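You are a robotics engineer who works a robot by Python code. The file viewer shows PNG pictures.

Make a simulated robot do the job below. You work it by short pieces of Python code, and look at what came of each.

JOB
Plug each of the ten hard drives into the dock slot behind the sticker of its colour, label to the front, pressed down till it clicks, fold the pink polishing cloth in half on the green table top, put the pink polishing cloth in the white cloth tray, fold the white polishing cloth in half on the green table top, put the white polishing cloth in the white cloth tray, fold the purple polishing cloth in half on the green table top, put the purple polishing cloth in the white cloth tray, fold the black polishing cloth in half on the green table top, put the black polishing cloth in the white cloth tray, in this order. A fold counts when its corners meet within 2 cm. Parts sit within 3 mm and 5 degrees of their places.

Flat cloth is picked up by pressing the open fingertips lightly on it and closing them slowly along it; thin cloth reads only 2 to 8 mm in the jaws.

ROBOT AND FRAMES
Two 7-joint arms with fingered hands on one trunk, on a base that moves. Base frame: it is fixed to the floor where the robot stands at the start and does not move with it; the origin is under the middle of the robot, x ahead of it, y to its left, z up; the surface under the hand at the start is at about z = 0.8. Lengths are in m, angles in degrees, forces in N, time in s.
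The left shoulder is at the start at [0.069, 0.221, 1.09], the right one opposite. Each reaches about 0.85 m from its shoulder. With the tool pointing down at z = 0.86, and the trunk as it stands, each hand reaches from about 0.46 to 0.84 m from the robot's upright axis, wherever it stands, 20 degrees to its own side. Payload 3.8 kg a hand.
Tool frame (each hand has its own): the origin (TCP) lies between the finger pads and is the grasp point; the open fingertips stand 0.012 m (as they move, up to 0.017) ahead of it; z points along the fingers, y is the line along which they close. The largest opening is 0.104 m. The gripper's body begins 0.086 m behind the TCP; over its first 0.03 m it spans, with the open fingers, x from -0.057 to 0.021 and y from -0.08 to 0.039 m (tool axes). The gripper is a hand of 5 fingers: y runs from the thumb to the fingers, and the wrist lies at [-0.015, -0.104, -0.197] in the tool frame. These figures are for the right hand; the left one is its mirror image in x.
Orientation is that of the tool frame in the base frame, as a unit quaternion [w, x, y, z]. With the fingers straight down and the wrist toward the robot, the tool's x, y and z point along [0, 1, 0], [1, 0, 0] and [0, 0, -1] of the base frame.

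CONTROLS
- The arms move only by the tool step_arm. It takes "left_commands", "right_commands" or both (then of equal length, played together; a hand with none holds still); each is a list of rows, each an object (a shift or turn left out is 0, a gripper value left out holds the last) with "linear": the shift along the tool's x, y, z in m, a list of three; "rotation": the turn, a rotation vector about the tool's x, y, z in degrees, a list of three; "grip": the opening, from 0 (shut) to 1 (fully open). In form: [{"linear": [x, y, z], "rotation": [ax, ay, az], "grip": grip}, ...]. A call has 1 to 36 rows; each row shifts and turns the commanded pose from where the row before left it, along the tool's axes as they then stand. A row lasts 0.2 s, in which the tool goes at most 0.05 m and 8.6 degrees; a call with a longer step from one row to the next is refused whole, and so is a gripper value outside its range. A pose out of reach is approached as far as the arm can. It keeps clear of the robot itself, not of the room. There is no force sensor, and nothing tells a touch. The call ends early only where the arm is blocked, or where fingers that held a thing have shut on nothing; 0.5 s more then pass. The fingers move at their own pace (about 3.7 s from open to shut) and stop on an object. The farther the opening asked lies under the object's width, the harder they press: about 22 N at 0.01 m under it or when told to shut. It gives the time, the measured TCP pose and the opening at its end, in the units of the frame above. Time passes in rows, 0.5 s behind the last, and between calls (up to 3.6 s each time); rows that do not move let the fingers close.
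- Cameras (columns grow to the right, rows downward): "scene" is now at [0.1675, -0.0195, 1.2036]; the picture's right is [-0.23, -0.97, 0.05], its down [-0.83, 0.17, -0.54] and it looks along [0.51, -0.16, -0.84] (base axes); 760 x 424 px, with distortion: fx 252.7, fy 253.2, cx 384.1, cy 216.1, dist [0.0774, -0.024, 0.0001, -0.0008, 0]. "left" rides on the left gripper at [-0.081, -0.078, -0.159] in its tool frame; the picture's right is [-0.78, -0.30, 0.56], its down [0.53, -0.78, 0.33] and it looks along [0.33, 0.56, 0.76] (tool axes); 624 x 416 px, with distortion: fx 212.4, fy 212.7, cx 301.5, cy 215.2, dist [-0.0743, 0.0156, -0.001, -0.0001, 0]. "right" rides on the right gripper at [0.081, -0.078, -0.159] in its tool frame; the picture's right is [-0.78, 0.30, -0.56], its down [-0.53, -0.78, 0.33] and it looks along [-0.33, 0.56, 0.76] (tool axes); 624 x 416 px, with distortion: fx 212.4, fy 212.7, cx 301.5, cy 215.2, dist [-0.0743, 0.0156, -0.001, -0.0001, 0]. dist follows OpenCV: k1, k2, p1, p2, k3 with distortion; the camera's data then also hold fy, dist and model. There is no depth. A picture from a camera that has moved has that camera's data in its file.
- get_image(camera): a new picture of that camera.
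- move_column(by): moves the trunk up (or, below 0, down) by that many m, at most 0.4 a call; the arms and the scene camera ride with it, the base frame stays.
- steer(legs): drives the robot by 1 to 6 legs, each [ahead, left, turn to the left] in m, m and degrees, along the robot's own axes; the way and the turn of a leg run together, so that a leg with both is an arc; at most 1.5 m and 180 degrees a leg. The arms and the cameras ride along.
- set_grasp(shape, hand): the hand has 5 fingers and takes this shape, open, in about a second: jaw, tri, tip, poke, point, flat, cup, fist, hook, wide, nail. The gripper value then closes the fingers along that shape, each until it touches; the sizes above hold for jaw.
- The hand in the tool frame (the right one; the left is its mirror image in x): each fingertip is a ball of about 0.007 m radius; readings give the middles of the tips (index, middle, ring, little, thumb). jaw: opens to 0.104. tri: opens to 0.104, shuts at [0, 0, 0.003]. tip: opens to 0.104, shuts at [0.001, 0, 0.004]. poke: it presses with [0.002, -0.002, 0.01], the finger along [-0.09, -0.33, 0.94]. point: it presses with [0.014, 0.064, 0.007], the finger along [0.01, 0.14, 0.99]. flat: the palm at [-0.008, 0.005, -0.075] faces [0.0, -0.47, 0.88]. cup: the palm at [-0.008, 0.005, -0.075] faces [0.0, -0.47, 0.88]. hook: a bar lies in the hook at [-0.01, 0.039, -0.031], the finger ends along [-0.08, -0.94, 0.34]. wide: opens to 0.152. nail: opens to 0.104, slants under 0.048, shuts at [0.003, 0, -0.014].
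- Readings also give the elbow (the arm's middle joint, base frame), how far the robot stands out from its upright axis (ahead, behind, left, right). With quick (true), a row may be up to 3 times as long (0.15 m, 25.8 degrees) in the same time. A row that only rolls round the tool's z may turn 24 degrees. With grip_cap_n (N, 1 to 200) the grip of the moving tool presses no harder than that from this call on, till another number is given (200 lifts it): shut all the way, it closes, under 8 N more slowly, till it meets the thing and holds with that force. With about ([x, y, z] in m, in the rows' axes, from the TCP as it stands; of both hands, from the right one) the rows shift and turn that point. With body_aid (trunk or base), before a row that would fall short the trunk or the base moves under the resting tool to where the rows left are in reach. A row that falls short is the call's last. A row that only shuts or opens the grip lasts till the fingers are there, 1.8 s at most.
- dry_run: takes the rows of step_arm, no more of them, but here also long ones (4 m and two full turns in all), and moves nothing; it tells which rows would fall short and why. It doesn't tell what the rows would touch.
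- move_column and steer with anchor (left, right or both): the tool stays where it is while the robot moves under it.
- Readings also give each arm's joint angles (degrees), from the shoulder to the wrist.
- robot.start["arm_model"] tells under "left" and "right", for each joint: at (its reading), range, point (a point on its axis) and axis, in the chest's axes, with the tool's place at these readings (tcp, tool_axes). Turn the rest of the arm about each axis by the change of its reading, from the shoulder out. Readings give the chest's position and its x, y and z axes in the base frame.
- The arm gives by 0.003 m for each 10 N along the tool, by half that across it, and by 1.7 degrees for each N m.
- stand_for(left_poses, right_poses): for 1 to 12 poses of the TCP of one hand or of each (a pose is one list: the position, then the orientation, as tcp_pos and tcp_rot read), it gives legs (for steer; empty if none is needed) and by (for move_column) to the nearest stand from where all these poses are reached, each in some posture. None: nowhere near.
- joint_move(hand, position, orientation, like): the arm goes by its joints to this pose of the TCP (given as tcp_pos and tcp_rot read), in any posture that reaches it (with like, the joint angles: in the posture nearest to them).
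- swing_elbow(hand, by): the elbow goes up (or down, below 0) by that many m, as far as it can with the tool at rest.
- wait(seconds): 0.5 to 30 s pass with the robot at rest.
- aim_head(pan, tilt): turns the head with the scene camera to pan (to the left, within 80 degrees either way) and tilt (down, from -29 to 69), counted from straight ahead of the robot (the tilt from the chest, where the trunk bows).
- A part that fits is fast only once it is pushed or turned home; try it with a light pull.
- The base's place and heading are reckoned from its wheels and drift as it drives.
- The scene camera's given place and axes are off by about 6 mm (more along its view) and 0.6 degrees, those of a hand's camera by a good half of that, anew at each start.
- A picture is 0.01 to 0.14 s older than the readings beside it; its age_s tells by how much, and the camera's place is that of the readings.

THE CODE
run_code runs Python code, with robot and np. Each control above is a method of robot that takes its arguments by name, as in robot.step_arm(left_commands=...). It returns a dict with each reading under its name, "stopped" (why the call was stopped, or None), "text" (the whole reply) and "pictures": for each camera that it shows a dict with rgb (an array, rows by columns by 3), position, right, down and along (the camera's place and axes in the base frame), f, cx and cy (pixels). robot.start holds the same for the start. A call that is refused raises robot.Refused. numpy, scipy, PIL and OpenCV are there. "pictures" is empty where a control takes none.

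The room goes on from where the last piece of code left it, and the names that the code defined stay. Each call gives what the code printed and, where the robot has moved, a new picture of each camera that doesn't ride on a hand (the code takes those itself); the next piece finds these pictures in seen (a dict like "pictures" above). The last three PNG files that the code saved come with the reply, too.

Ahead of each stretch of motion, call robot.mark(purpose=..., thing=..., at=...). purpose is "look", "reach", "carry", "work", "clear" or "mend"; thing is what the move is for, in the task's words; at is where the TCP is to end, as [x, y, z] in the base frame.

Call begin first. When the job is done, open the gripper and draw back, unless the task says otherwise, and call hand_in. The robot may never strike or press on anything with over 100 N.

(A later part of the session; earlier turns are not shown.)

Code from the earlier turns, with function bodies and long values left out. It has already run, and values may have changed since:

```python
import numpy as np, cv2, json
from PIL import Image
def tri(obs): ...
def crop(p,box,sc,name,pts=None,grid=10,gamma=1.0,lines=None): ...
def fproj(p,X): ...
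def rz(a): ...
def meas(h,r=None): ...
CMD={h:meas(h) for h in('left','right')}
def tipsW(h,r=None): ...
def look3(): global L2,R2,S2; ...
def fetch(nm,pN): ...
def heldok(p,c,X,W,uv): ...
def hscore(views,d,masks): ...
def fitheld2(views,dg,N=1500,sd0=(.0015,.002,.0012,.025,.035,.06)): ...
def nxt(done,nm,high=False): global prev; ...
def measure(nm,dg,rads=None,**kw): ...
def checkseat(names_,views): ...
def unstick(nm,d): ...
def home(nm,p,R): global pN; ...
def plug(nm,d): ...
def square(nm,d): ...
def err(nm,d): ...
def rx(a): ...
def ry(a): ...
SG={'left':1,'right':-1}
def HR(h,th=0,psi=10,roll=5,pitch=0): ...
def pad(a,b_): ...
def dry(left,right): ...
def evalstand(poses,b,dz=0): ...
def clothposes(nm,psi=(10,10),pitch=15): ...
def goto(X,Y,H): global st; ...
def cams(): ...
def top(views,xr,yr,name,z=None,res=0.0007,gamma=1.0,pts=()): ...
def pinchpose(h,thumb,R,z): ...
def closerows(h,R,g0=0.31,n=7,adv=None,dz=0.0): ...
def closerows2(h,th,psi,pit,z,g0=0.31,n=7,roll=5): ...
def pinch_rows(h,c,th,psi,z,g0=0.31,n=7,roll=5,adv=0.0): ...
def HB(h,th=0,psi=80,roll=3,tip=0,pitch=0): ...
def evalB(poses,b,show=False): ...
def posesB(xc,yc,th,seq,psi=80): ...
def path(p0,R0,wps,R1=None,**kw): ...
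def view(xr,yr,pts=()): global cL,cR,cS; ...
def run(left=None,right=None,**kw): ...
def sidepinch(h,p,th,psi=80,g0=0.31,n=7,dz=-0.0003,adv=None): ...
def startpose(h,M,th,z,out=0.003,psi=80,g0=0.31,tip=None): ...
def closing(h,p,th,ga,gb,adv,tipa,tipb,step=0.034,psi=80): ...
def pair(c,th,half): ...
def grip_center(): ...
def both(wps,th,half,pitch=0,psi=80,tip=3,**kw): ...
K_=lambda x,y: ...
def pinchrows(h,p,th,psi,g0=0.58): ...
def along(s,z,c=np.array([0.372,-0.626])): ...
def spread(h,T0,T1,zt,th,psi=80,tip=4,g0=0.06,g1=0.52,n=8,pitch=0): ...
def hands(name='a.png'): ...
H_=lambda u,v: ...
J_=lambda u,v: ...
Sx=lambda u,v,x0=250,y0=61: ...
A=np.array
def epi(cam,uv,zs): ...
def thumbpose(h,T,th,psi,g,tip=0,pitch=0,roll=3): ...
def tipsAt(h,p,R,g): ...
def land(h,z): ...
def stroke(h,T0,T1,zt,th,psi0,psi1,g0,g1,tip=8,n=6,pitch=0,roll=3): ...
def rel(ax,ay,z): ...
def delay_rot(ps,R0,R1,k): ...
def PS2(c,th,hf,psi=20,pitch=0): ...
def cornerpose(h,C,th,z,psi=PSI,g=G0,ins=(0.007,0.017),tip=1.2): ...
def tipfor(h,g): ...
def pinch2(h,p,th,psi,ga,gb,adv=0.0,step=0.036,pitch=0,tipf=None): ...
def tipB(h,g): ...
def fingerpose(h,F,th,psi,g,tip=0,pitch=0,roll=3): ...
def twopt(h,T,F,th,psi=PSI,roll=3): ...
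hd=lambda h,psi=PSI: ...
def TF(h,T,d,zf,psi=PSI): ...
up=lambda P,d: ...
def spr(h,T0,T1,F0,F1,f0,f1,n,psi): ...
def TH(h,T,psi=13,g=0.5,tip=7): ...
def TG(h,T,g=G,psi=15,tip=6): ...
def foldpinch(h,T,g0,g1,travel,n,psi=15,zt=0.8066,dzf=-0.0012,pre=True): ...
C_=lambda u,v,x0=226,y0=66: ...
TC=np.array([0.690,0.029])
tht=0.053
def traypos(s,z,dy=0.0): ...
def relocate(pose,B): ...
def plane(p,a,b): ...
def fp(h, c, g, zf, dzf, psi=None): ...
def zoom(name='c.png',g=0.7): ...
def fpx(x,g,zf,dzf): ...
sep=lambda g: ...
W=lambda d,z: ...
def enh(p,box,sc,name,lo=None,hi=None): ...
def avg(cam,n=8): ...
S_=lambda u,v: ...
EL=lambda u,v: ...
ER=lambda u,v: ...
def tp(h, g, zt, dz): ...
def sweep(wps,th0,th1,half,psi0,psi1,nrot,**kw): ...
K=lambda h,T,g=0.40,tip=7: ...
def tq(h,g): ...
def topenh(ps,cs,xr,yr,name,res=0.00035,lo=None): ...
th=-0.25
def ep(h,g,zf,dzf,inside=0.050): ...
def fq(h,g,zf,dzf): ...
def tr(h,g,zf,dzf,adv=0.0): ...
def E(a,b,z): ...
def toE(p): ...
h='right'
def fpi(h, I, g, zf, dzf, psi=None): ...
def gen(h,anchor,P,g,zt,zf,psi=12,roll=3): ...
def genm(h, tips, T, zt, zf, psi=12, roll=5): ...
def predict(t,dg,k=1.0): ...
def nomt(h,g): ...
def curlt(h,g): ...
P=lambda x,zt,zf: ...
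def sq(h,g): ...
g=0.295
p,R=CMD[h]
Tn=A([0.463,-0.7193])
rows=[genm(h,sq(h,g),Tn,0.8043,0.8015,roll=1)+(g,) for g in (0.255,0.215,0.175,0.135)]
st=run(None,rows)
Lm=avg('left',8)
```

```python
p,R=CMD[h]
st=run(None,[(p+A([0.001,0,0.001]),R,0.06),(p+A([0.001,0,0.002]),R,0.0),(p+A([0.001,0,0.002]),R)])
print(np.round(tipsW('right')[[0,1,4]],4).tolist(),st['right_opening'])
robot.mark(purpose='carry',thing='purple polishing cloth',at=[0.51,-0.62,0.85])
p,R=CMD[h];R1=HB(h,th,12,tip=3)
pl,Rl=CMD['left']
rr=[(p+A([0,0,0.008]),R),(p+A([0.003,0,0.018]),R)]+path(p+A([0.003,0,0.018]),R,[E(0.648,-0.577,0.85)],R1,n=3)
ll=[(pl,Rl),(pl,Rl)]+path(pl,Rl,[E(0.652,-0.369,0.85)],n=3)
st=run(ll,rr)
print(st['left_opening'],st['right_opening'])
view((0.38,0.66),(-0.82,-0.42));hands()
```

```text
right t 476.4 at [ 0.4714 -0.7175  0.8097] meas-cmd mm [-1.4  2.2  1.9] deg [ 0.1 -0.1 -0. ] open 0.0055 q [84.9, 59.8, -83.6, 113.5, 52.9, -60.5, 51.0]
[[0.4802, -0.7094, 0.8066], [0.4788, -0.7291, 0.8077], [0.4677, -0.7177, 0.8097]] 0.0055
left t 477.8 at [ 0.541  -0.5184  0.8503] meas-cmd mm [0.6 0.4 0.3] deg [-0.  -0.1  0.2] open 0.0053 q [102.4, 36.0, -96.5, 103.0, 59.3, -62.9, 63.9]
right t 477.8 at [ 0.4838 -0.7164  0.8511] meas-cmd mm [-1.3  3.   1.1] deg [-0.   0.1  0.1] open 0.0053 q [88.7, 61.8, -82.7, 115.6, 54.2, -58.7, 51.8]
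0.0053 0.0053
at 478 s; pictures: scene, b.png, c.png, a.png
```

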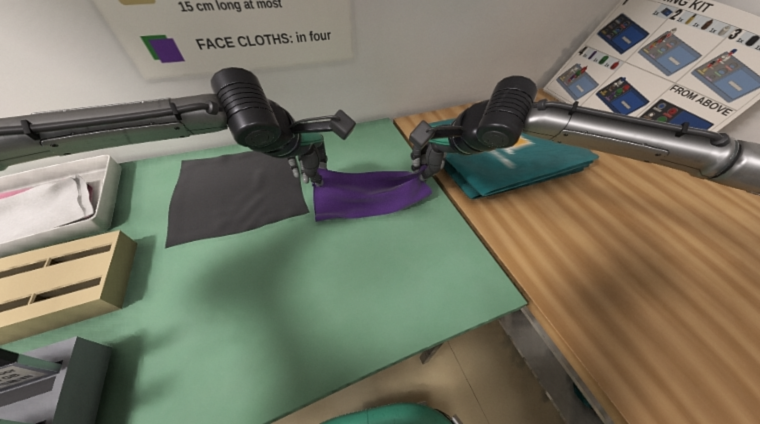

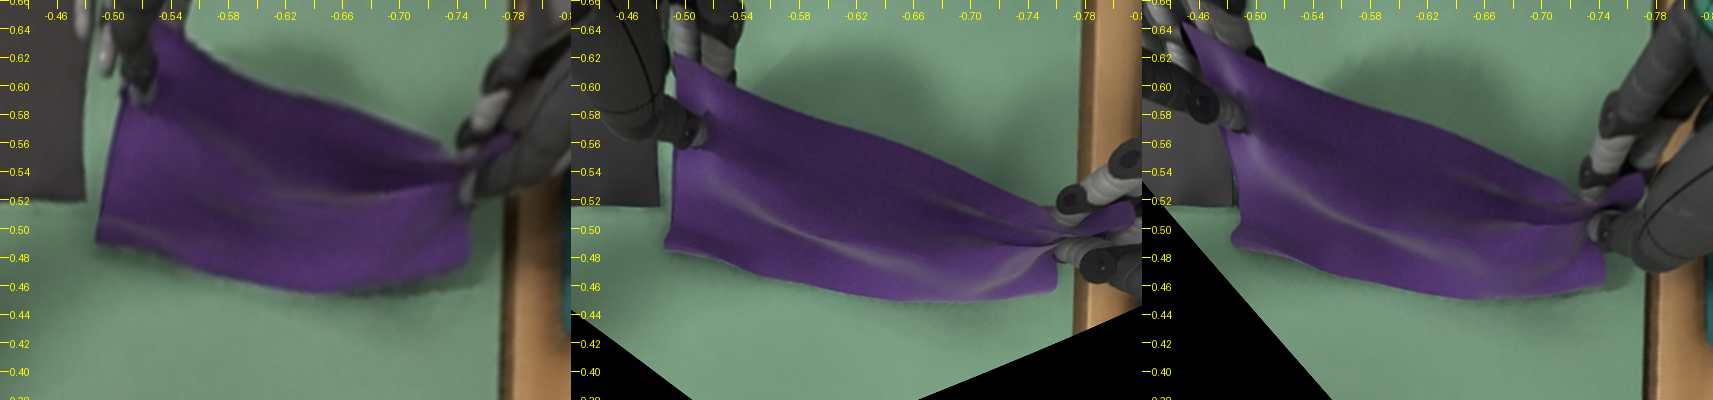

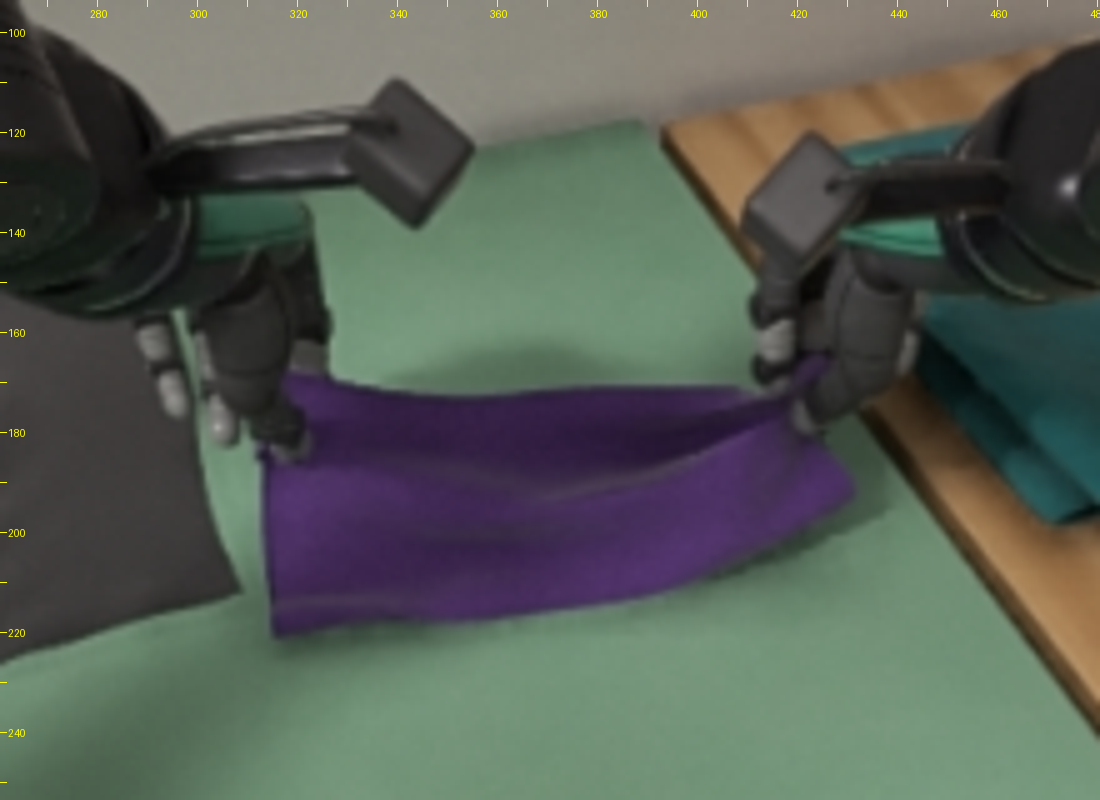

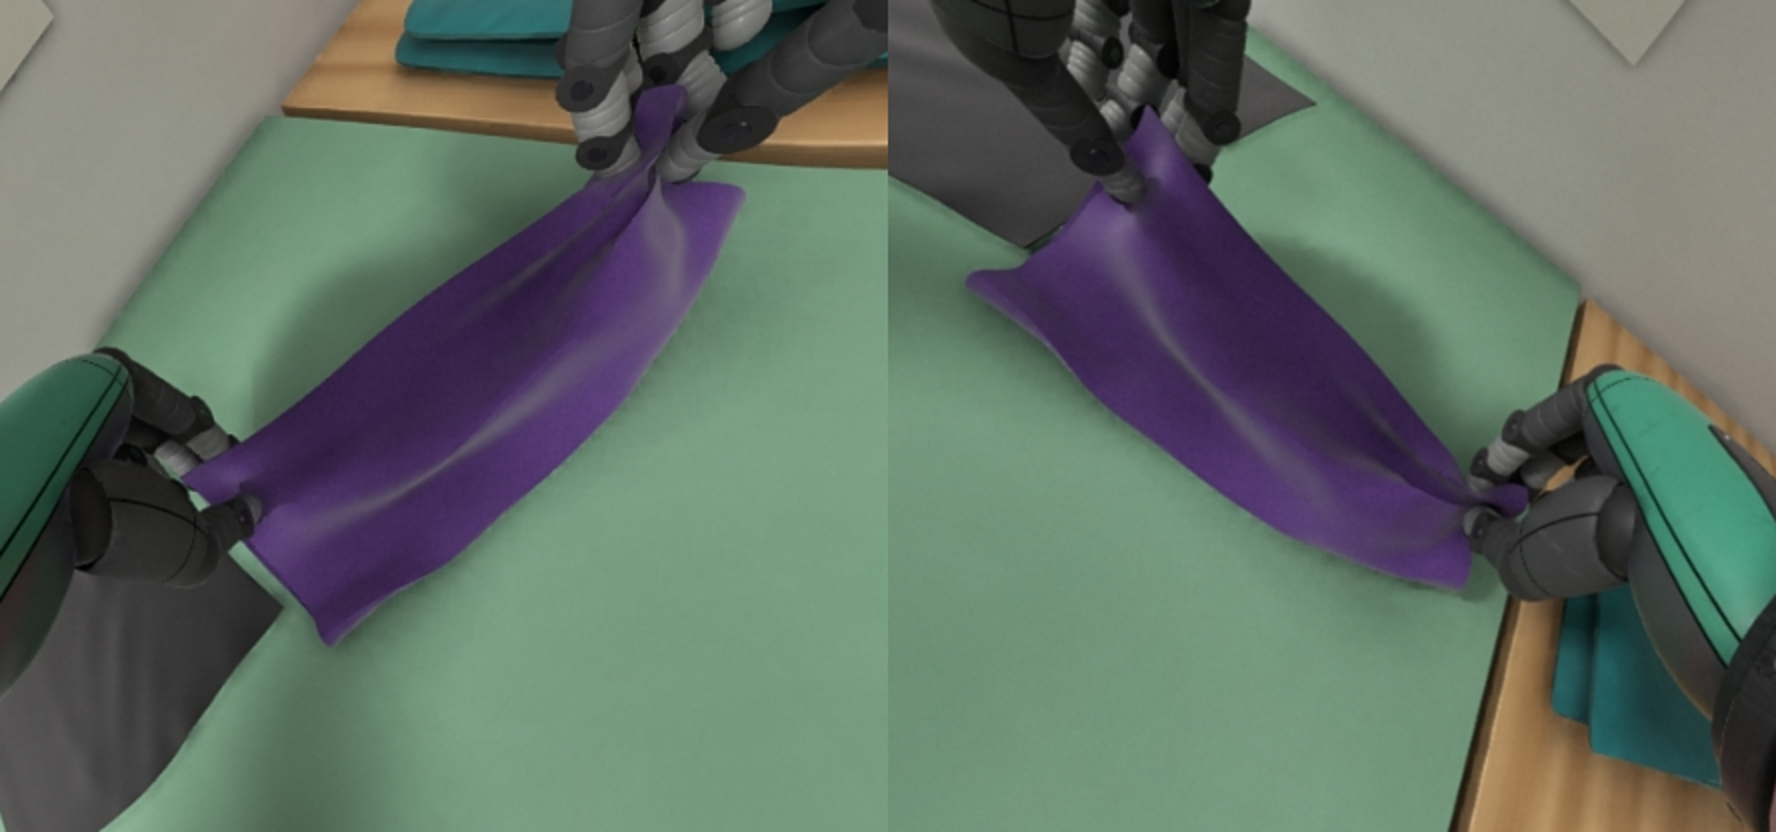

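```python
cen,half=grip_center();print(cen,half)
tgt=rel(0.62,0,0.96);bh=np.radians(st['robot x, y, heading'][2])
robot.mark(purpose='carry',thing='purple polishing cloth',at=list(tgt))
half=0.1035
P=pair(tgt,bh,half);mid=pair(cen+A([0.0,0.005,0.06]),th,half)
rows={h_:path(*CMD[h_],[mid[h_],P[h_]],HB(h_,bh,12,tip=2),n=8) for h_ in SG}
if dry(rows['left'],rows['right']):
    st=run(rows['left'],rows['right'])
print(st['left_opening'],st['right_opening'])
look3();cS,cL,cR=cams();hands()
c=fproj(cS,np.array([tgt-[0,0,0.03]]))[0].astype(int);crop(cS,(max(0,c[0]-110),max(0,c[1]-80),c[0]+110,c[1]+70),5,'c.png')
```

```text
[ 0.512771   -0.61910815  0.85      ] 0.10401922899156676
every row is in reach
left t 480.2 at [ 0.6087 -0.4623  0.9598] meas-cmd mm [ 0.   0.3 -0.2] deg [ 0.  -0.1 -0.1] open 0.0053 q [109.5, 43.1, -89.2, 97.0, 70.5, -64.8, 47.5]
right t 480.2 at [ 0.5605 -0.6616  0.961 ] meas-cmd mm [-0.6  2.5  1. ] deg [-0.1  0.  -0.1] open 0.0052 q [99.4, 41.8, -76.2, 97.2, 64.6, -71.8, 45.5]
0.0053 0.0052
at 480 s; pictures: scene, a.png, c.png
```

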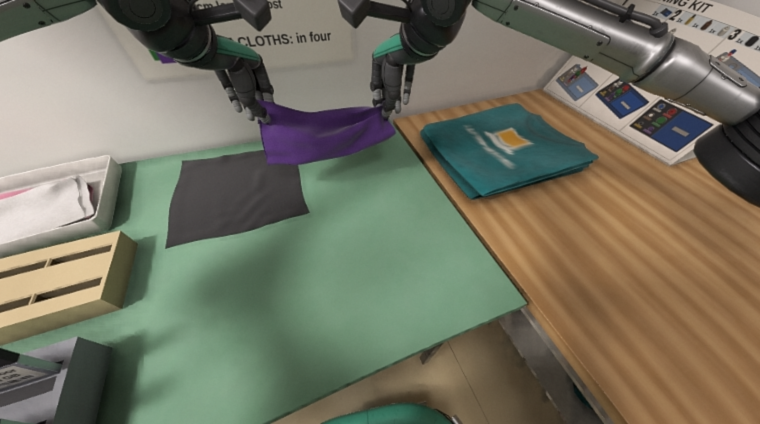

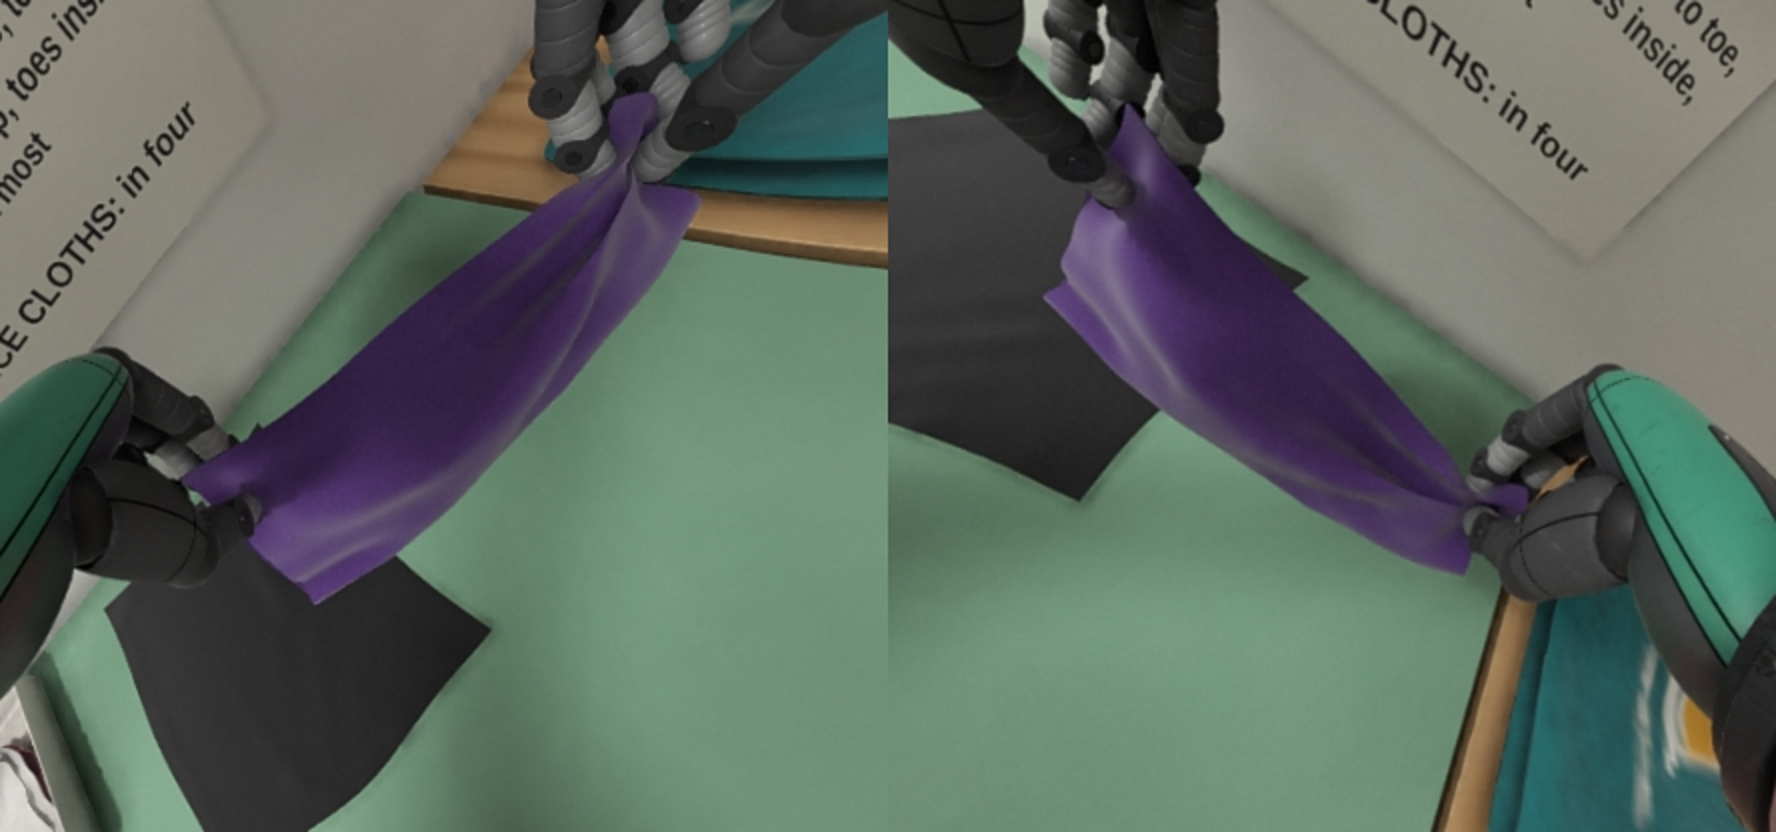

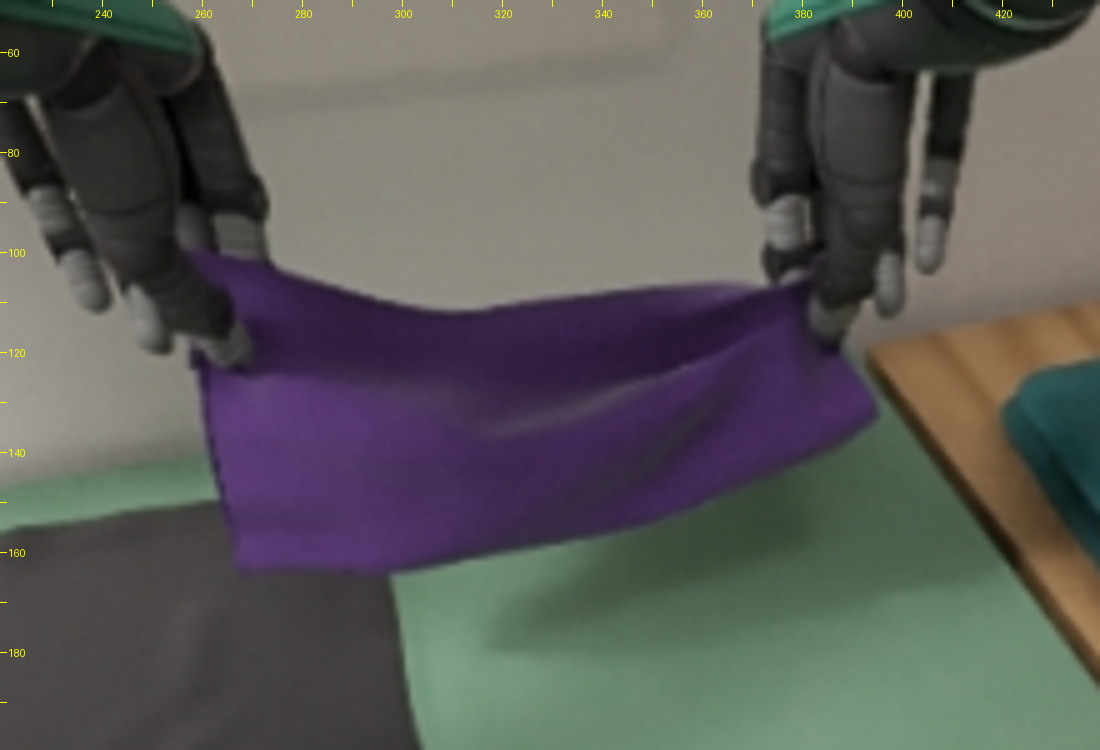

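```python
robot.mark(purpose='carry',thing='purple polishing cloth',at=[0.62,0.03,0.96])
goto(0.0,-0.003,3.1)
st=robot.aim_head(pan=0,tilt=38)
print(st['left_opening'],st['right_opening'],grip_center())
view((0.55,0.83),(-0.18,0.24));hands()
q=[traypos(s,0.83,d) for s,d in ((-0.094,0.162),(-0.094,-0.162),(0.094,-0.162),(0.094,0.162))]
top([cS,cL,cR],(0.55,0.83),(-0.18,0.24),'b.png',z=0.83,pts=q)
```

```text
base [-0.0017, -0.0003, 3.0] None
0.0052 0.0052 (array([0.61665, 0.0293 , 0.9603 ]), np.float64(0.10267342645494987))
at 484 s; pictures: scene, c.png, a.png, b.png
```

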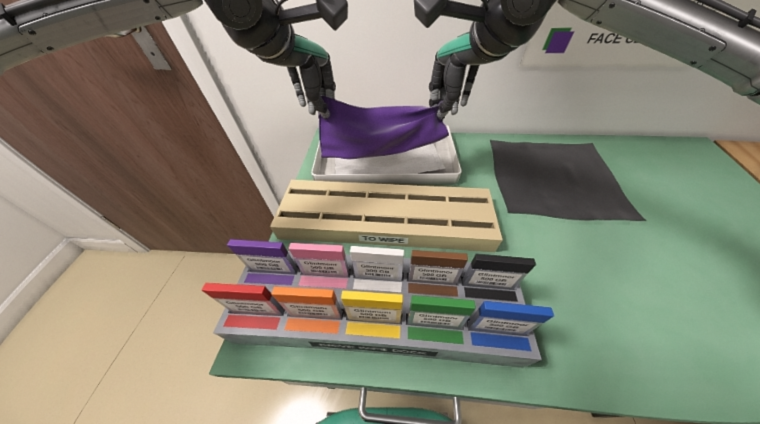

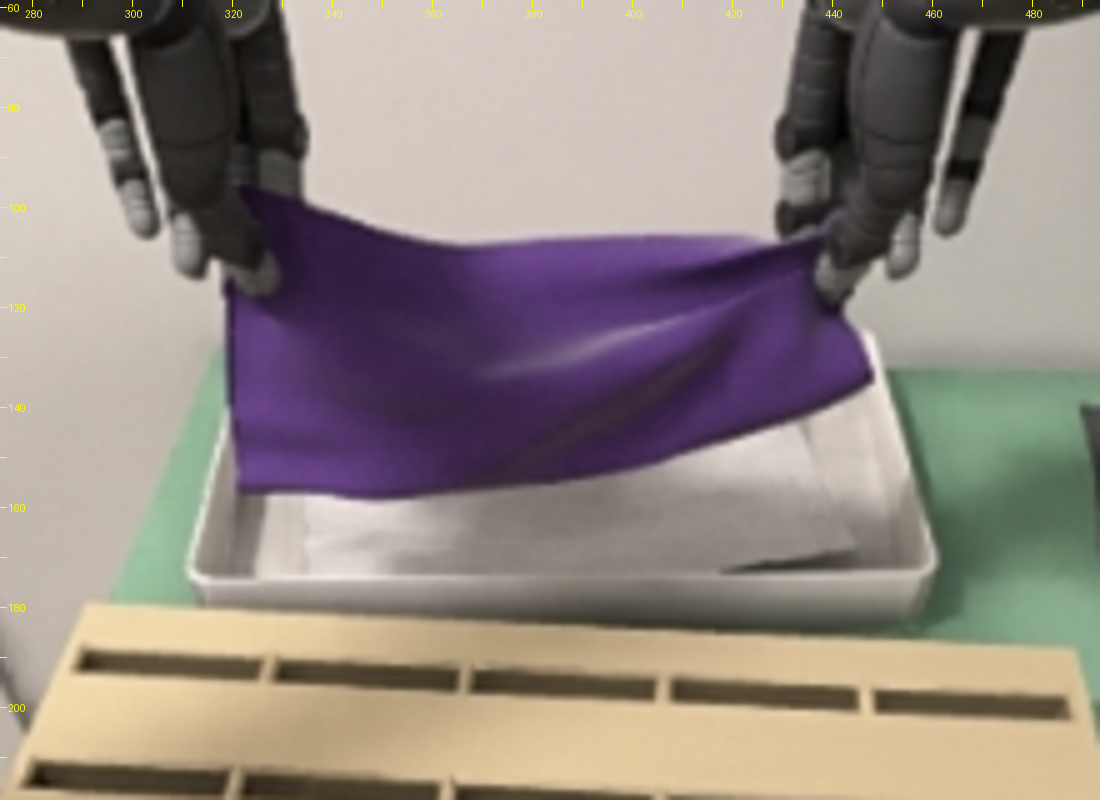

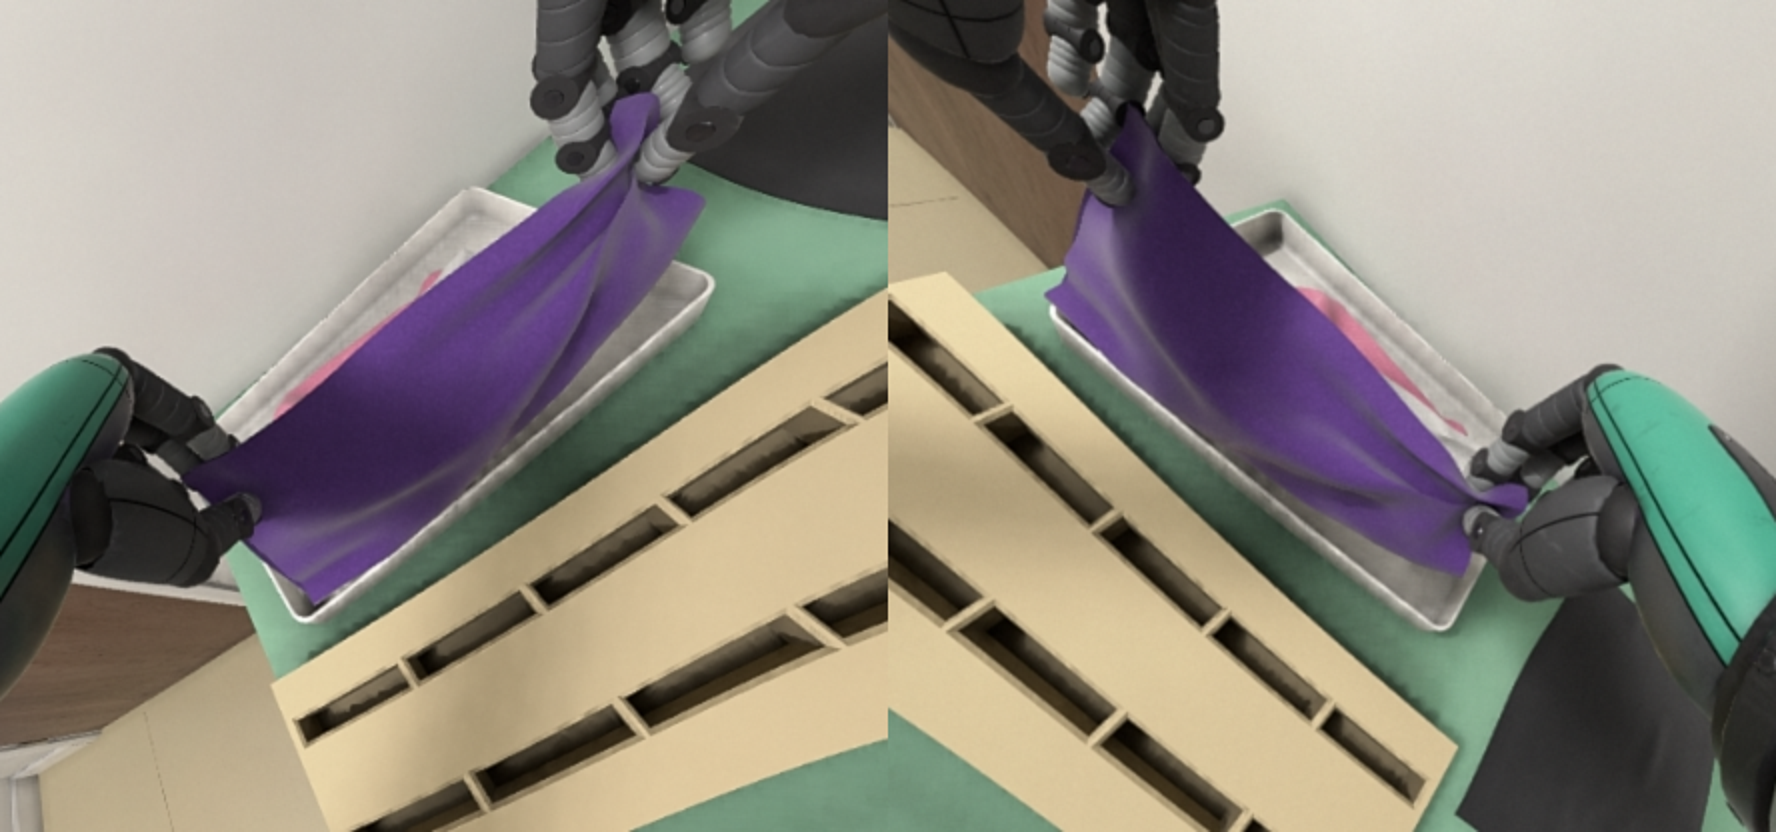

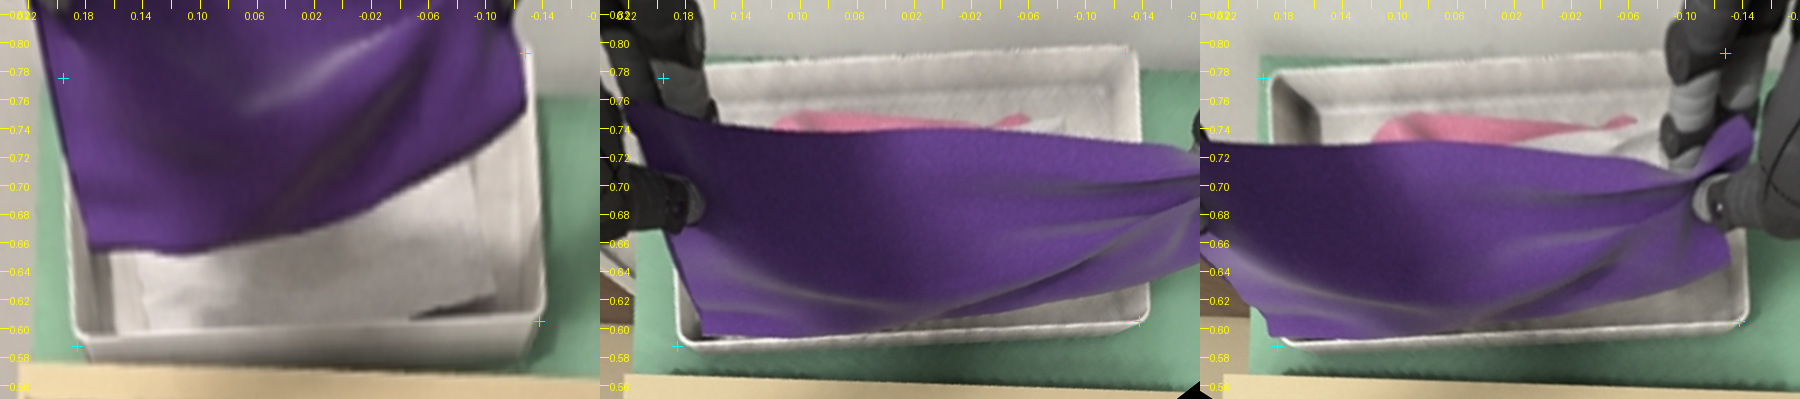

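```python
X,e=tri([(cL,(338,301.5)),(cR,(78.5,148.5)),(cS,(321,157))]);print(X,e,X-meas('left')[0])
X,e=tri([(cL,(532.5,99)),(cR,(290,286.5)),(cS,(448,135))]);print(X,e,X-meas('right')[0])
print(meas('left')[0],meas('right')[0])
```

```text
[0.57924298 0.14794408 0.88766684] [array([-1.1,  0.2]), array([-1.2, -1.2]), array([1.2, 0.6])] [-0.03395702  0.01714408 -0.07203316]
[ 0.60439331 -0.09676682  0.92903617] [array([-3. ,  1.6]), array([-2.5,  0.5]), array([ 1.7, -1.2])] [-0.01630669 -0.02216682 -0.03166383]
[0.6132 0.1308 0.9597] [ 0.6207 -0.0746  0.9607]
at 484 s; pictures: none, as the robot has not moved
```

```python
th=tht;ex=rz(th)[:,0];ey=rz(th)[:,1]
def TP(s,dy,z):return A(traypos(s,z,dy))
def toT(p):
    v=np.array(p[:2])-TC;return np.round([v@ex[:2],v@ey[:2]]+list(p[2:]),4)
dy0=-0.004
wl=[TP(-0.045,0.103+dy0,0.93),TP(-0.03,0.103+dy0,0.895),TP(-0.012,0.103+dy0,0.862),TP(0.005,0.103+dy0,0.843),TP(0.012,0.103+dy0,0.835)]
wr=[TP(-0.055,-0.103+dy0,0.915),TP(-0.047,-0.103+dy0,0.872),TP(-0.034,-0.103+dy0,0.847),TP(-0.02,-0.103+dy0,0.833),TP(-0.012,-0.103+dy0,0.827)]
robot.mark(purpose='carry',thing='purple polishing cloth',at=list(TP(0,dy0,0.83)))
rows={'left':path(*CMD['left'],wl,HB('left',th,12,tip=2),n=10),'right':path(*CMD['right'],wr,HB('right',th,12,tip=2),n=10)}
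if dry(rows['left'],rows['right']):
    st=run(rows['left'],rows['right'])
print(st['left_opening'],st['right_opening'])
view((0.55,0.83),(-0.18,0.24));hands()
top([cS,cL,cR],(0.55,0.83),(-0.18,0.24),'b.png',z=0.82,pts=q)
```

```text
every row is in reach
left t 486.9 at [0.6968 0.127  0.8357] meas-cmd mm [ 0.1 -1.5  0.7] deg [-0.1  0.1  0. ] open 0.0052 q [97.3, 29.4, -92.8, 70.8, 66.6, -49.7, 39.7]
right t 486.9 at [ 0.6842 -0.0795  0.8269] meas-cmd mm [ 0.5 -1.  -0.1] deg [-0.  -0.3  0.1] open 0.0052 q [88.3, 34.6, -81.1, 79.1, 57.7, -54.7, 39.1]
0.0052 0.0052
at 487 s; pictures: scene, c.png, a.png, b.png
```

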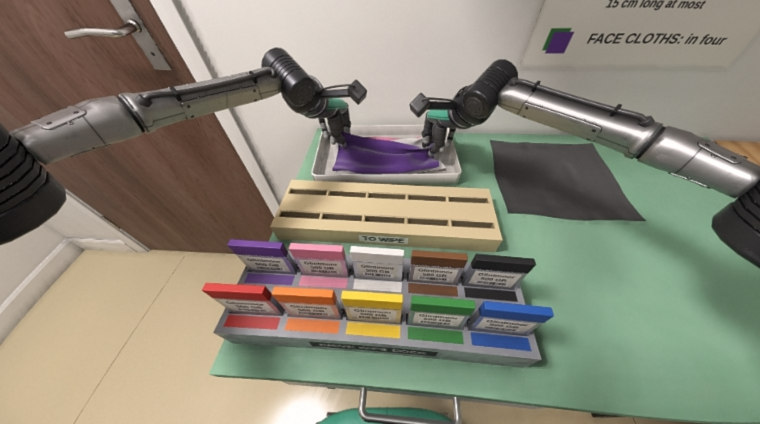

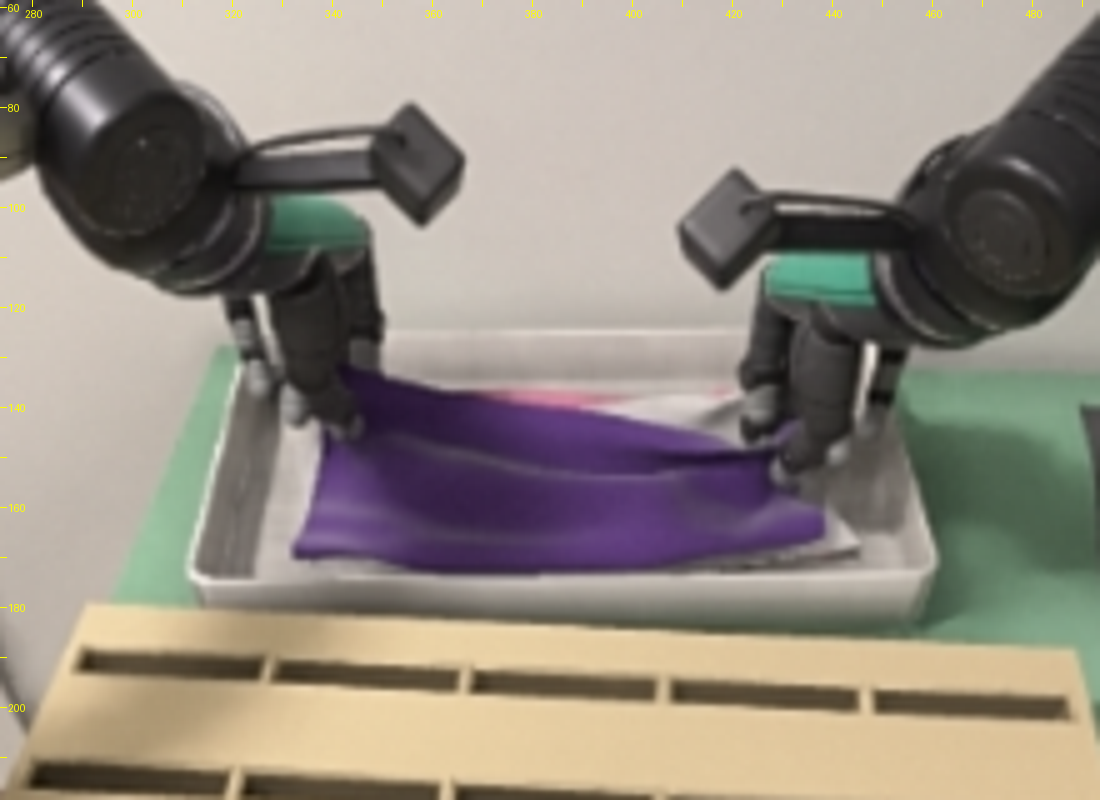

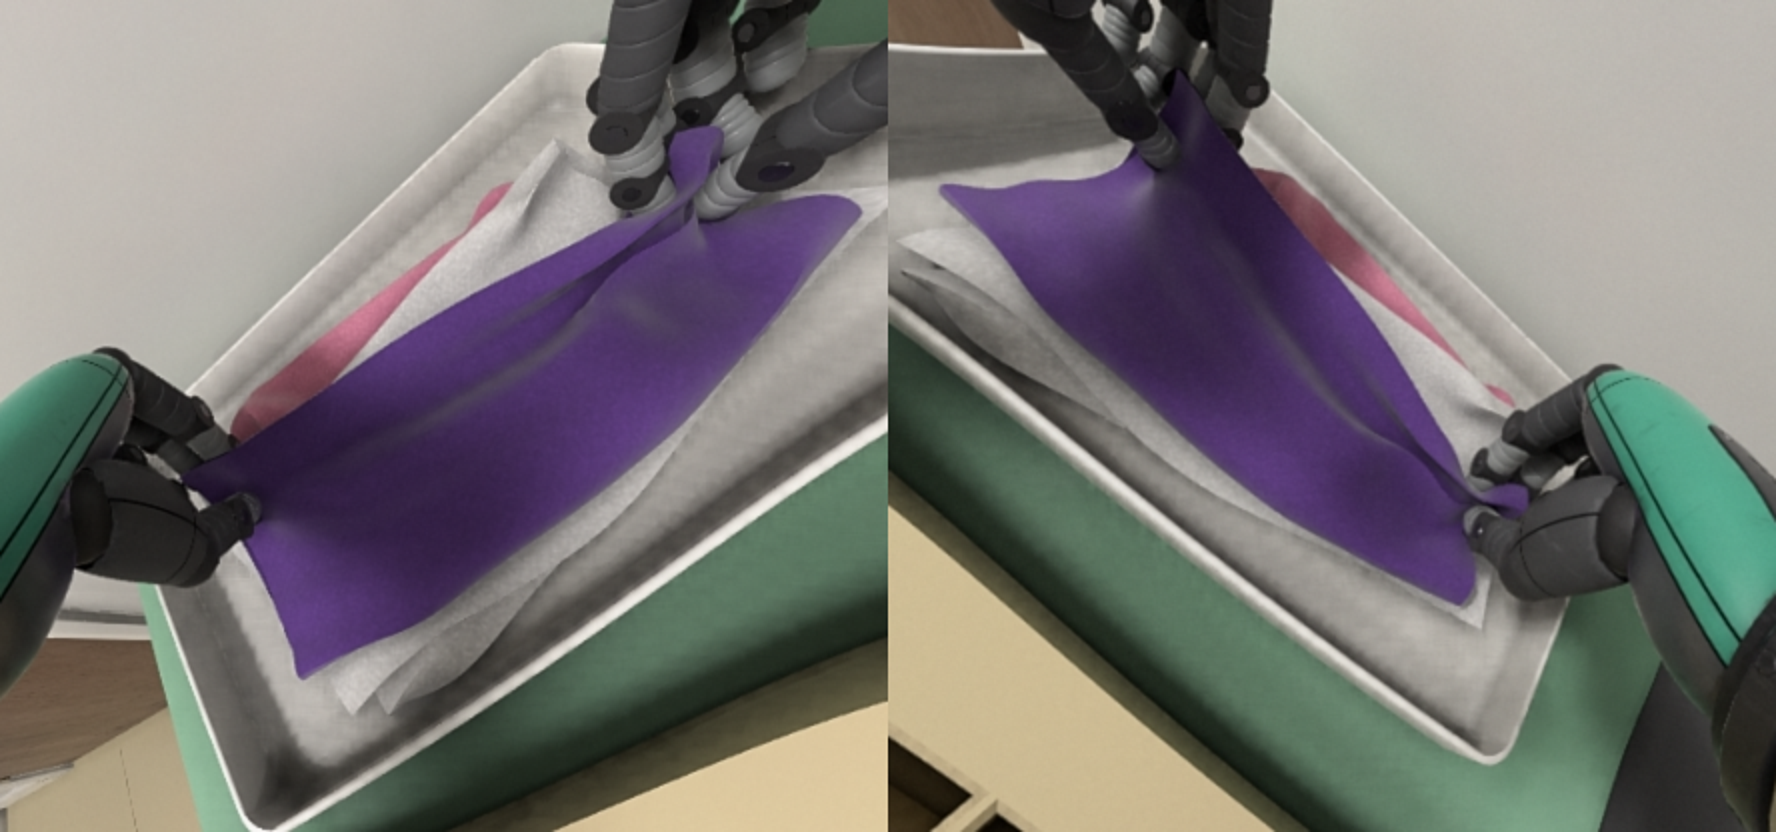

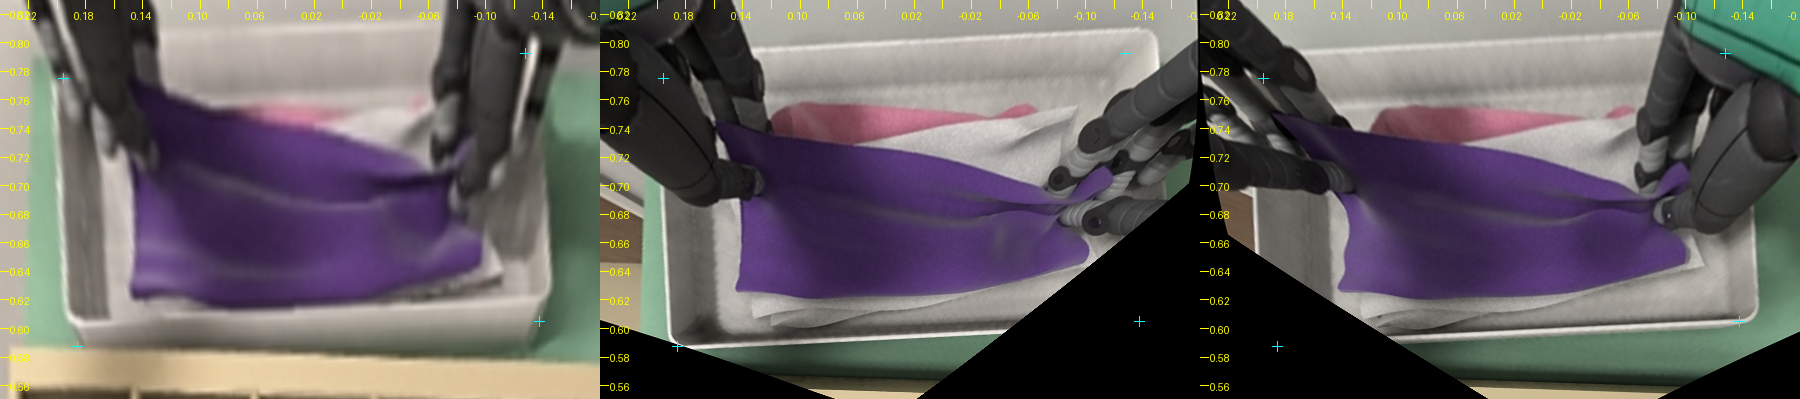

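```python
robot.mark(purpose='clear',thing='purple polishing cloth',at=list(TP(0.02,dy0,0.85)))
rows={}
for h in SG:
    p,R=CMD[h];yv=R[:,1].copy();yv[2]=0
    rows[h]=[(p+yv*0.052*g*0.9+A([0,0,dz]),R,g) for g,dz in ((0.1,0),(0.16,0.0),(0.22,0.001),(0.28,0.002),(0.34,0.004))]
    pe=rows[h][-1][0]
    rows[h]+=[(pe+A([0,0,0.008]),R),(pe+A([0,0,0.018]),R)]
st=run(rows['left'],rows['right'])
view((0.55,0.83),(-0.18,0.24));hands()
top([cS,cL,cR],(0.55,0.83),(-0.18,0.24),'b.png',z=0.82,pts=q)
```

```text
left t 489.0 at [0.7129 0.1253 0.8572] meas-cmd mm [ 0.5 -0.7  0.2] deg [0.  0.2 0. ] open 0.0348 q [98.4, 26.5, -90.7, 65.5, 69.4, -51.5, 35.4]
right t 489.0 at [ 0.699  -0.0758  0.8489] meas-cmd mm [-0.  -1.4 -0.1] deg [-0.  -0.3  0.1] open 0.0332 q [90.1, 32.0, -79.5, 74.8, 59.9, -56.3, 35.9]
at 489 s; pictures: scene, c.png, a.png, b.png
```

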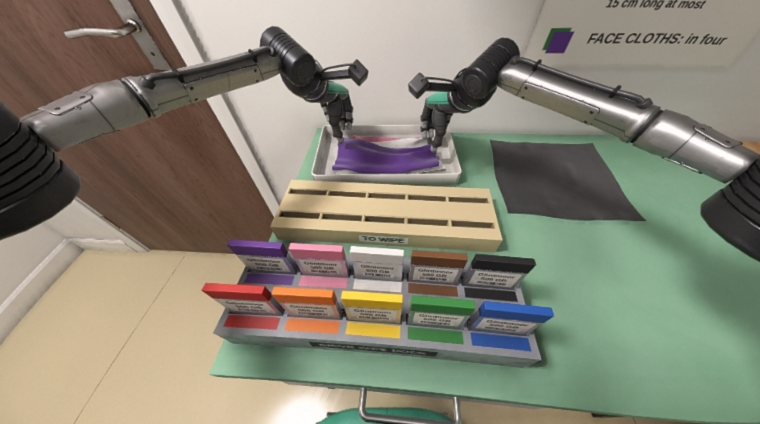

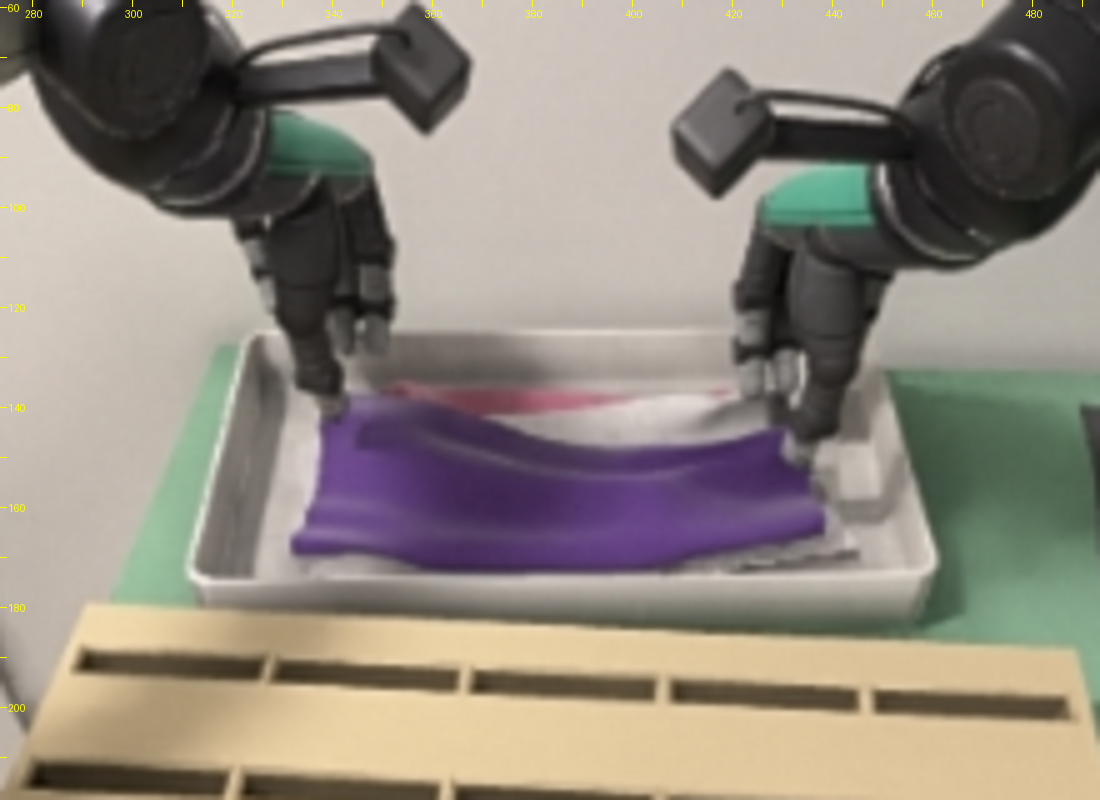

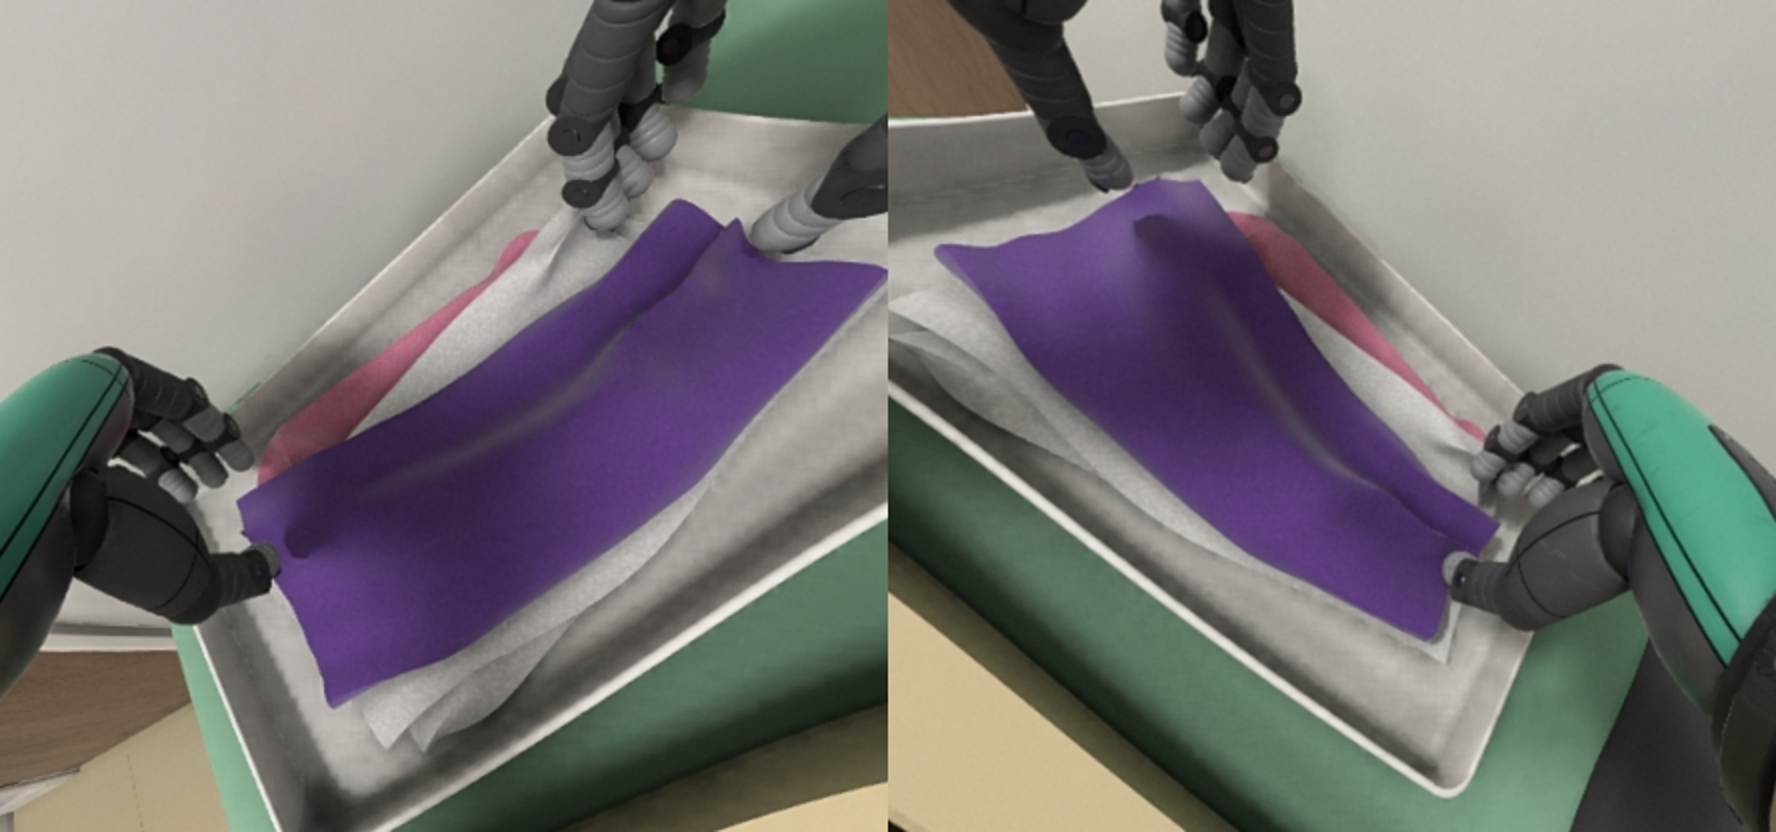

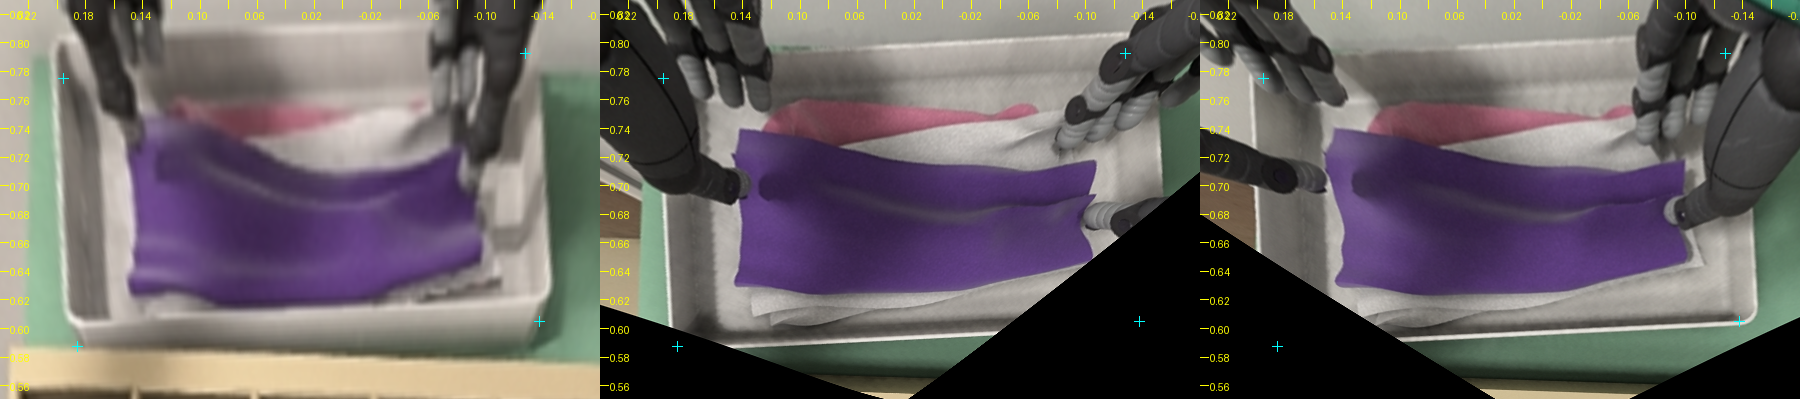

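```python
Lm=avg('left',8);Rm=avg('right',8);Sm=avg('scene',6)
def cr(p,box,sc,g=0.6):
    q_=dict(p);q_['rgb']=np.clip(p['rgb'],0,255).astype(np.uint8);crop(q_,box,sc,'t.png',gamma=g);return np.array(Image.open('t.png').convert('RGB'))
Image.fromarray(np.hstack([cr(Lm,(280,230,350,300),12),cr(Rm,(105,70,175,140),12)])).save('a.png')
Image.fromarray(np.hstack([cr(Lm,(495,80,565,150),12),cr(Rm,(255,235,325,305),12)])).save('b.png')
Image.fromarray(np.hstack([cr(Sm,(320,120,370,170),16),cr(Sm,(405,125,455,175),16)])).save('c.png')
```

```text
at 489 s; pictures: b.png, t.png, c.png
```

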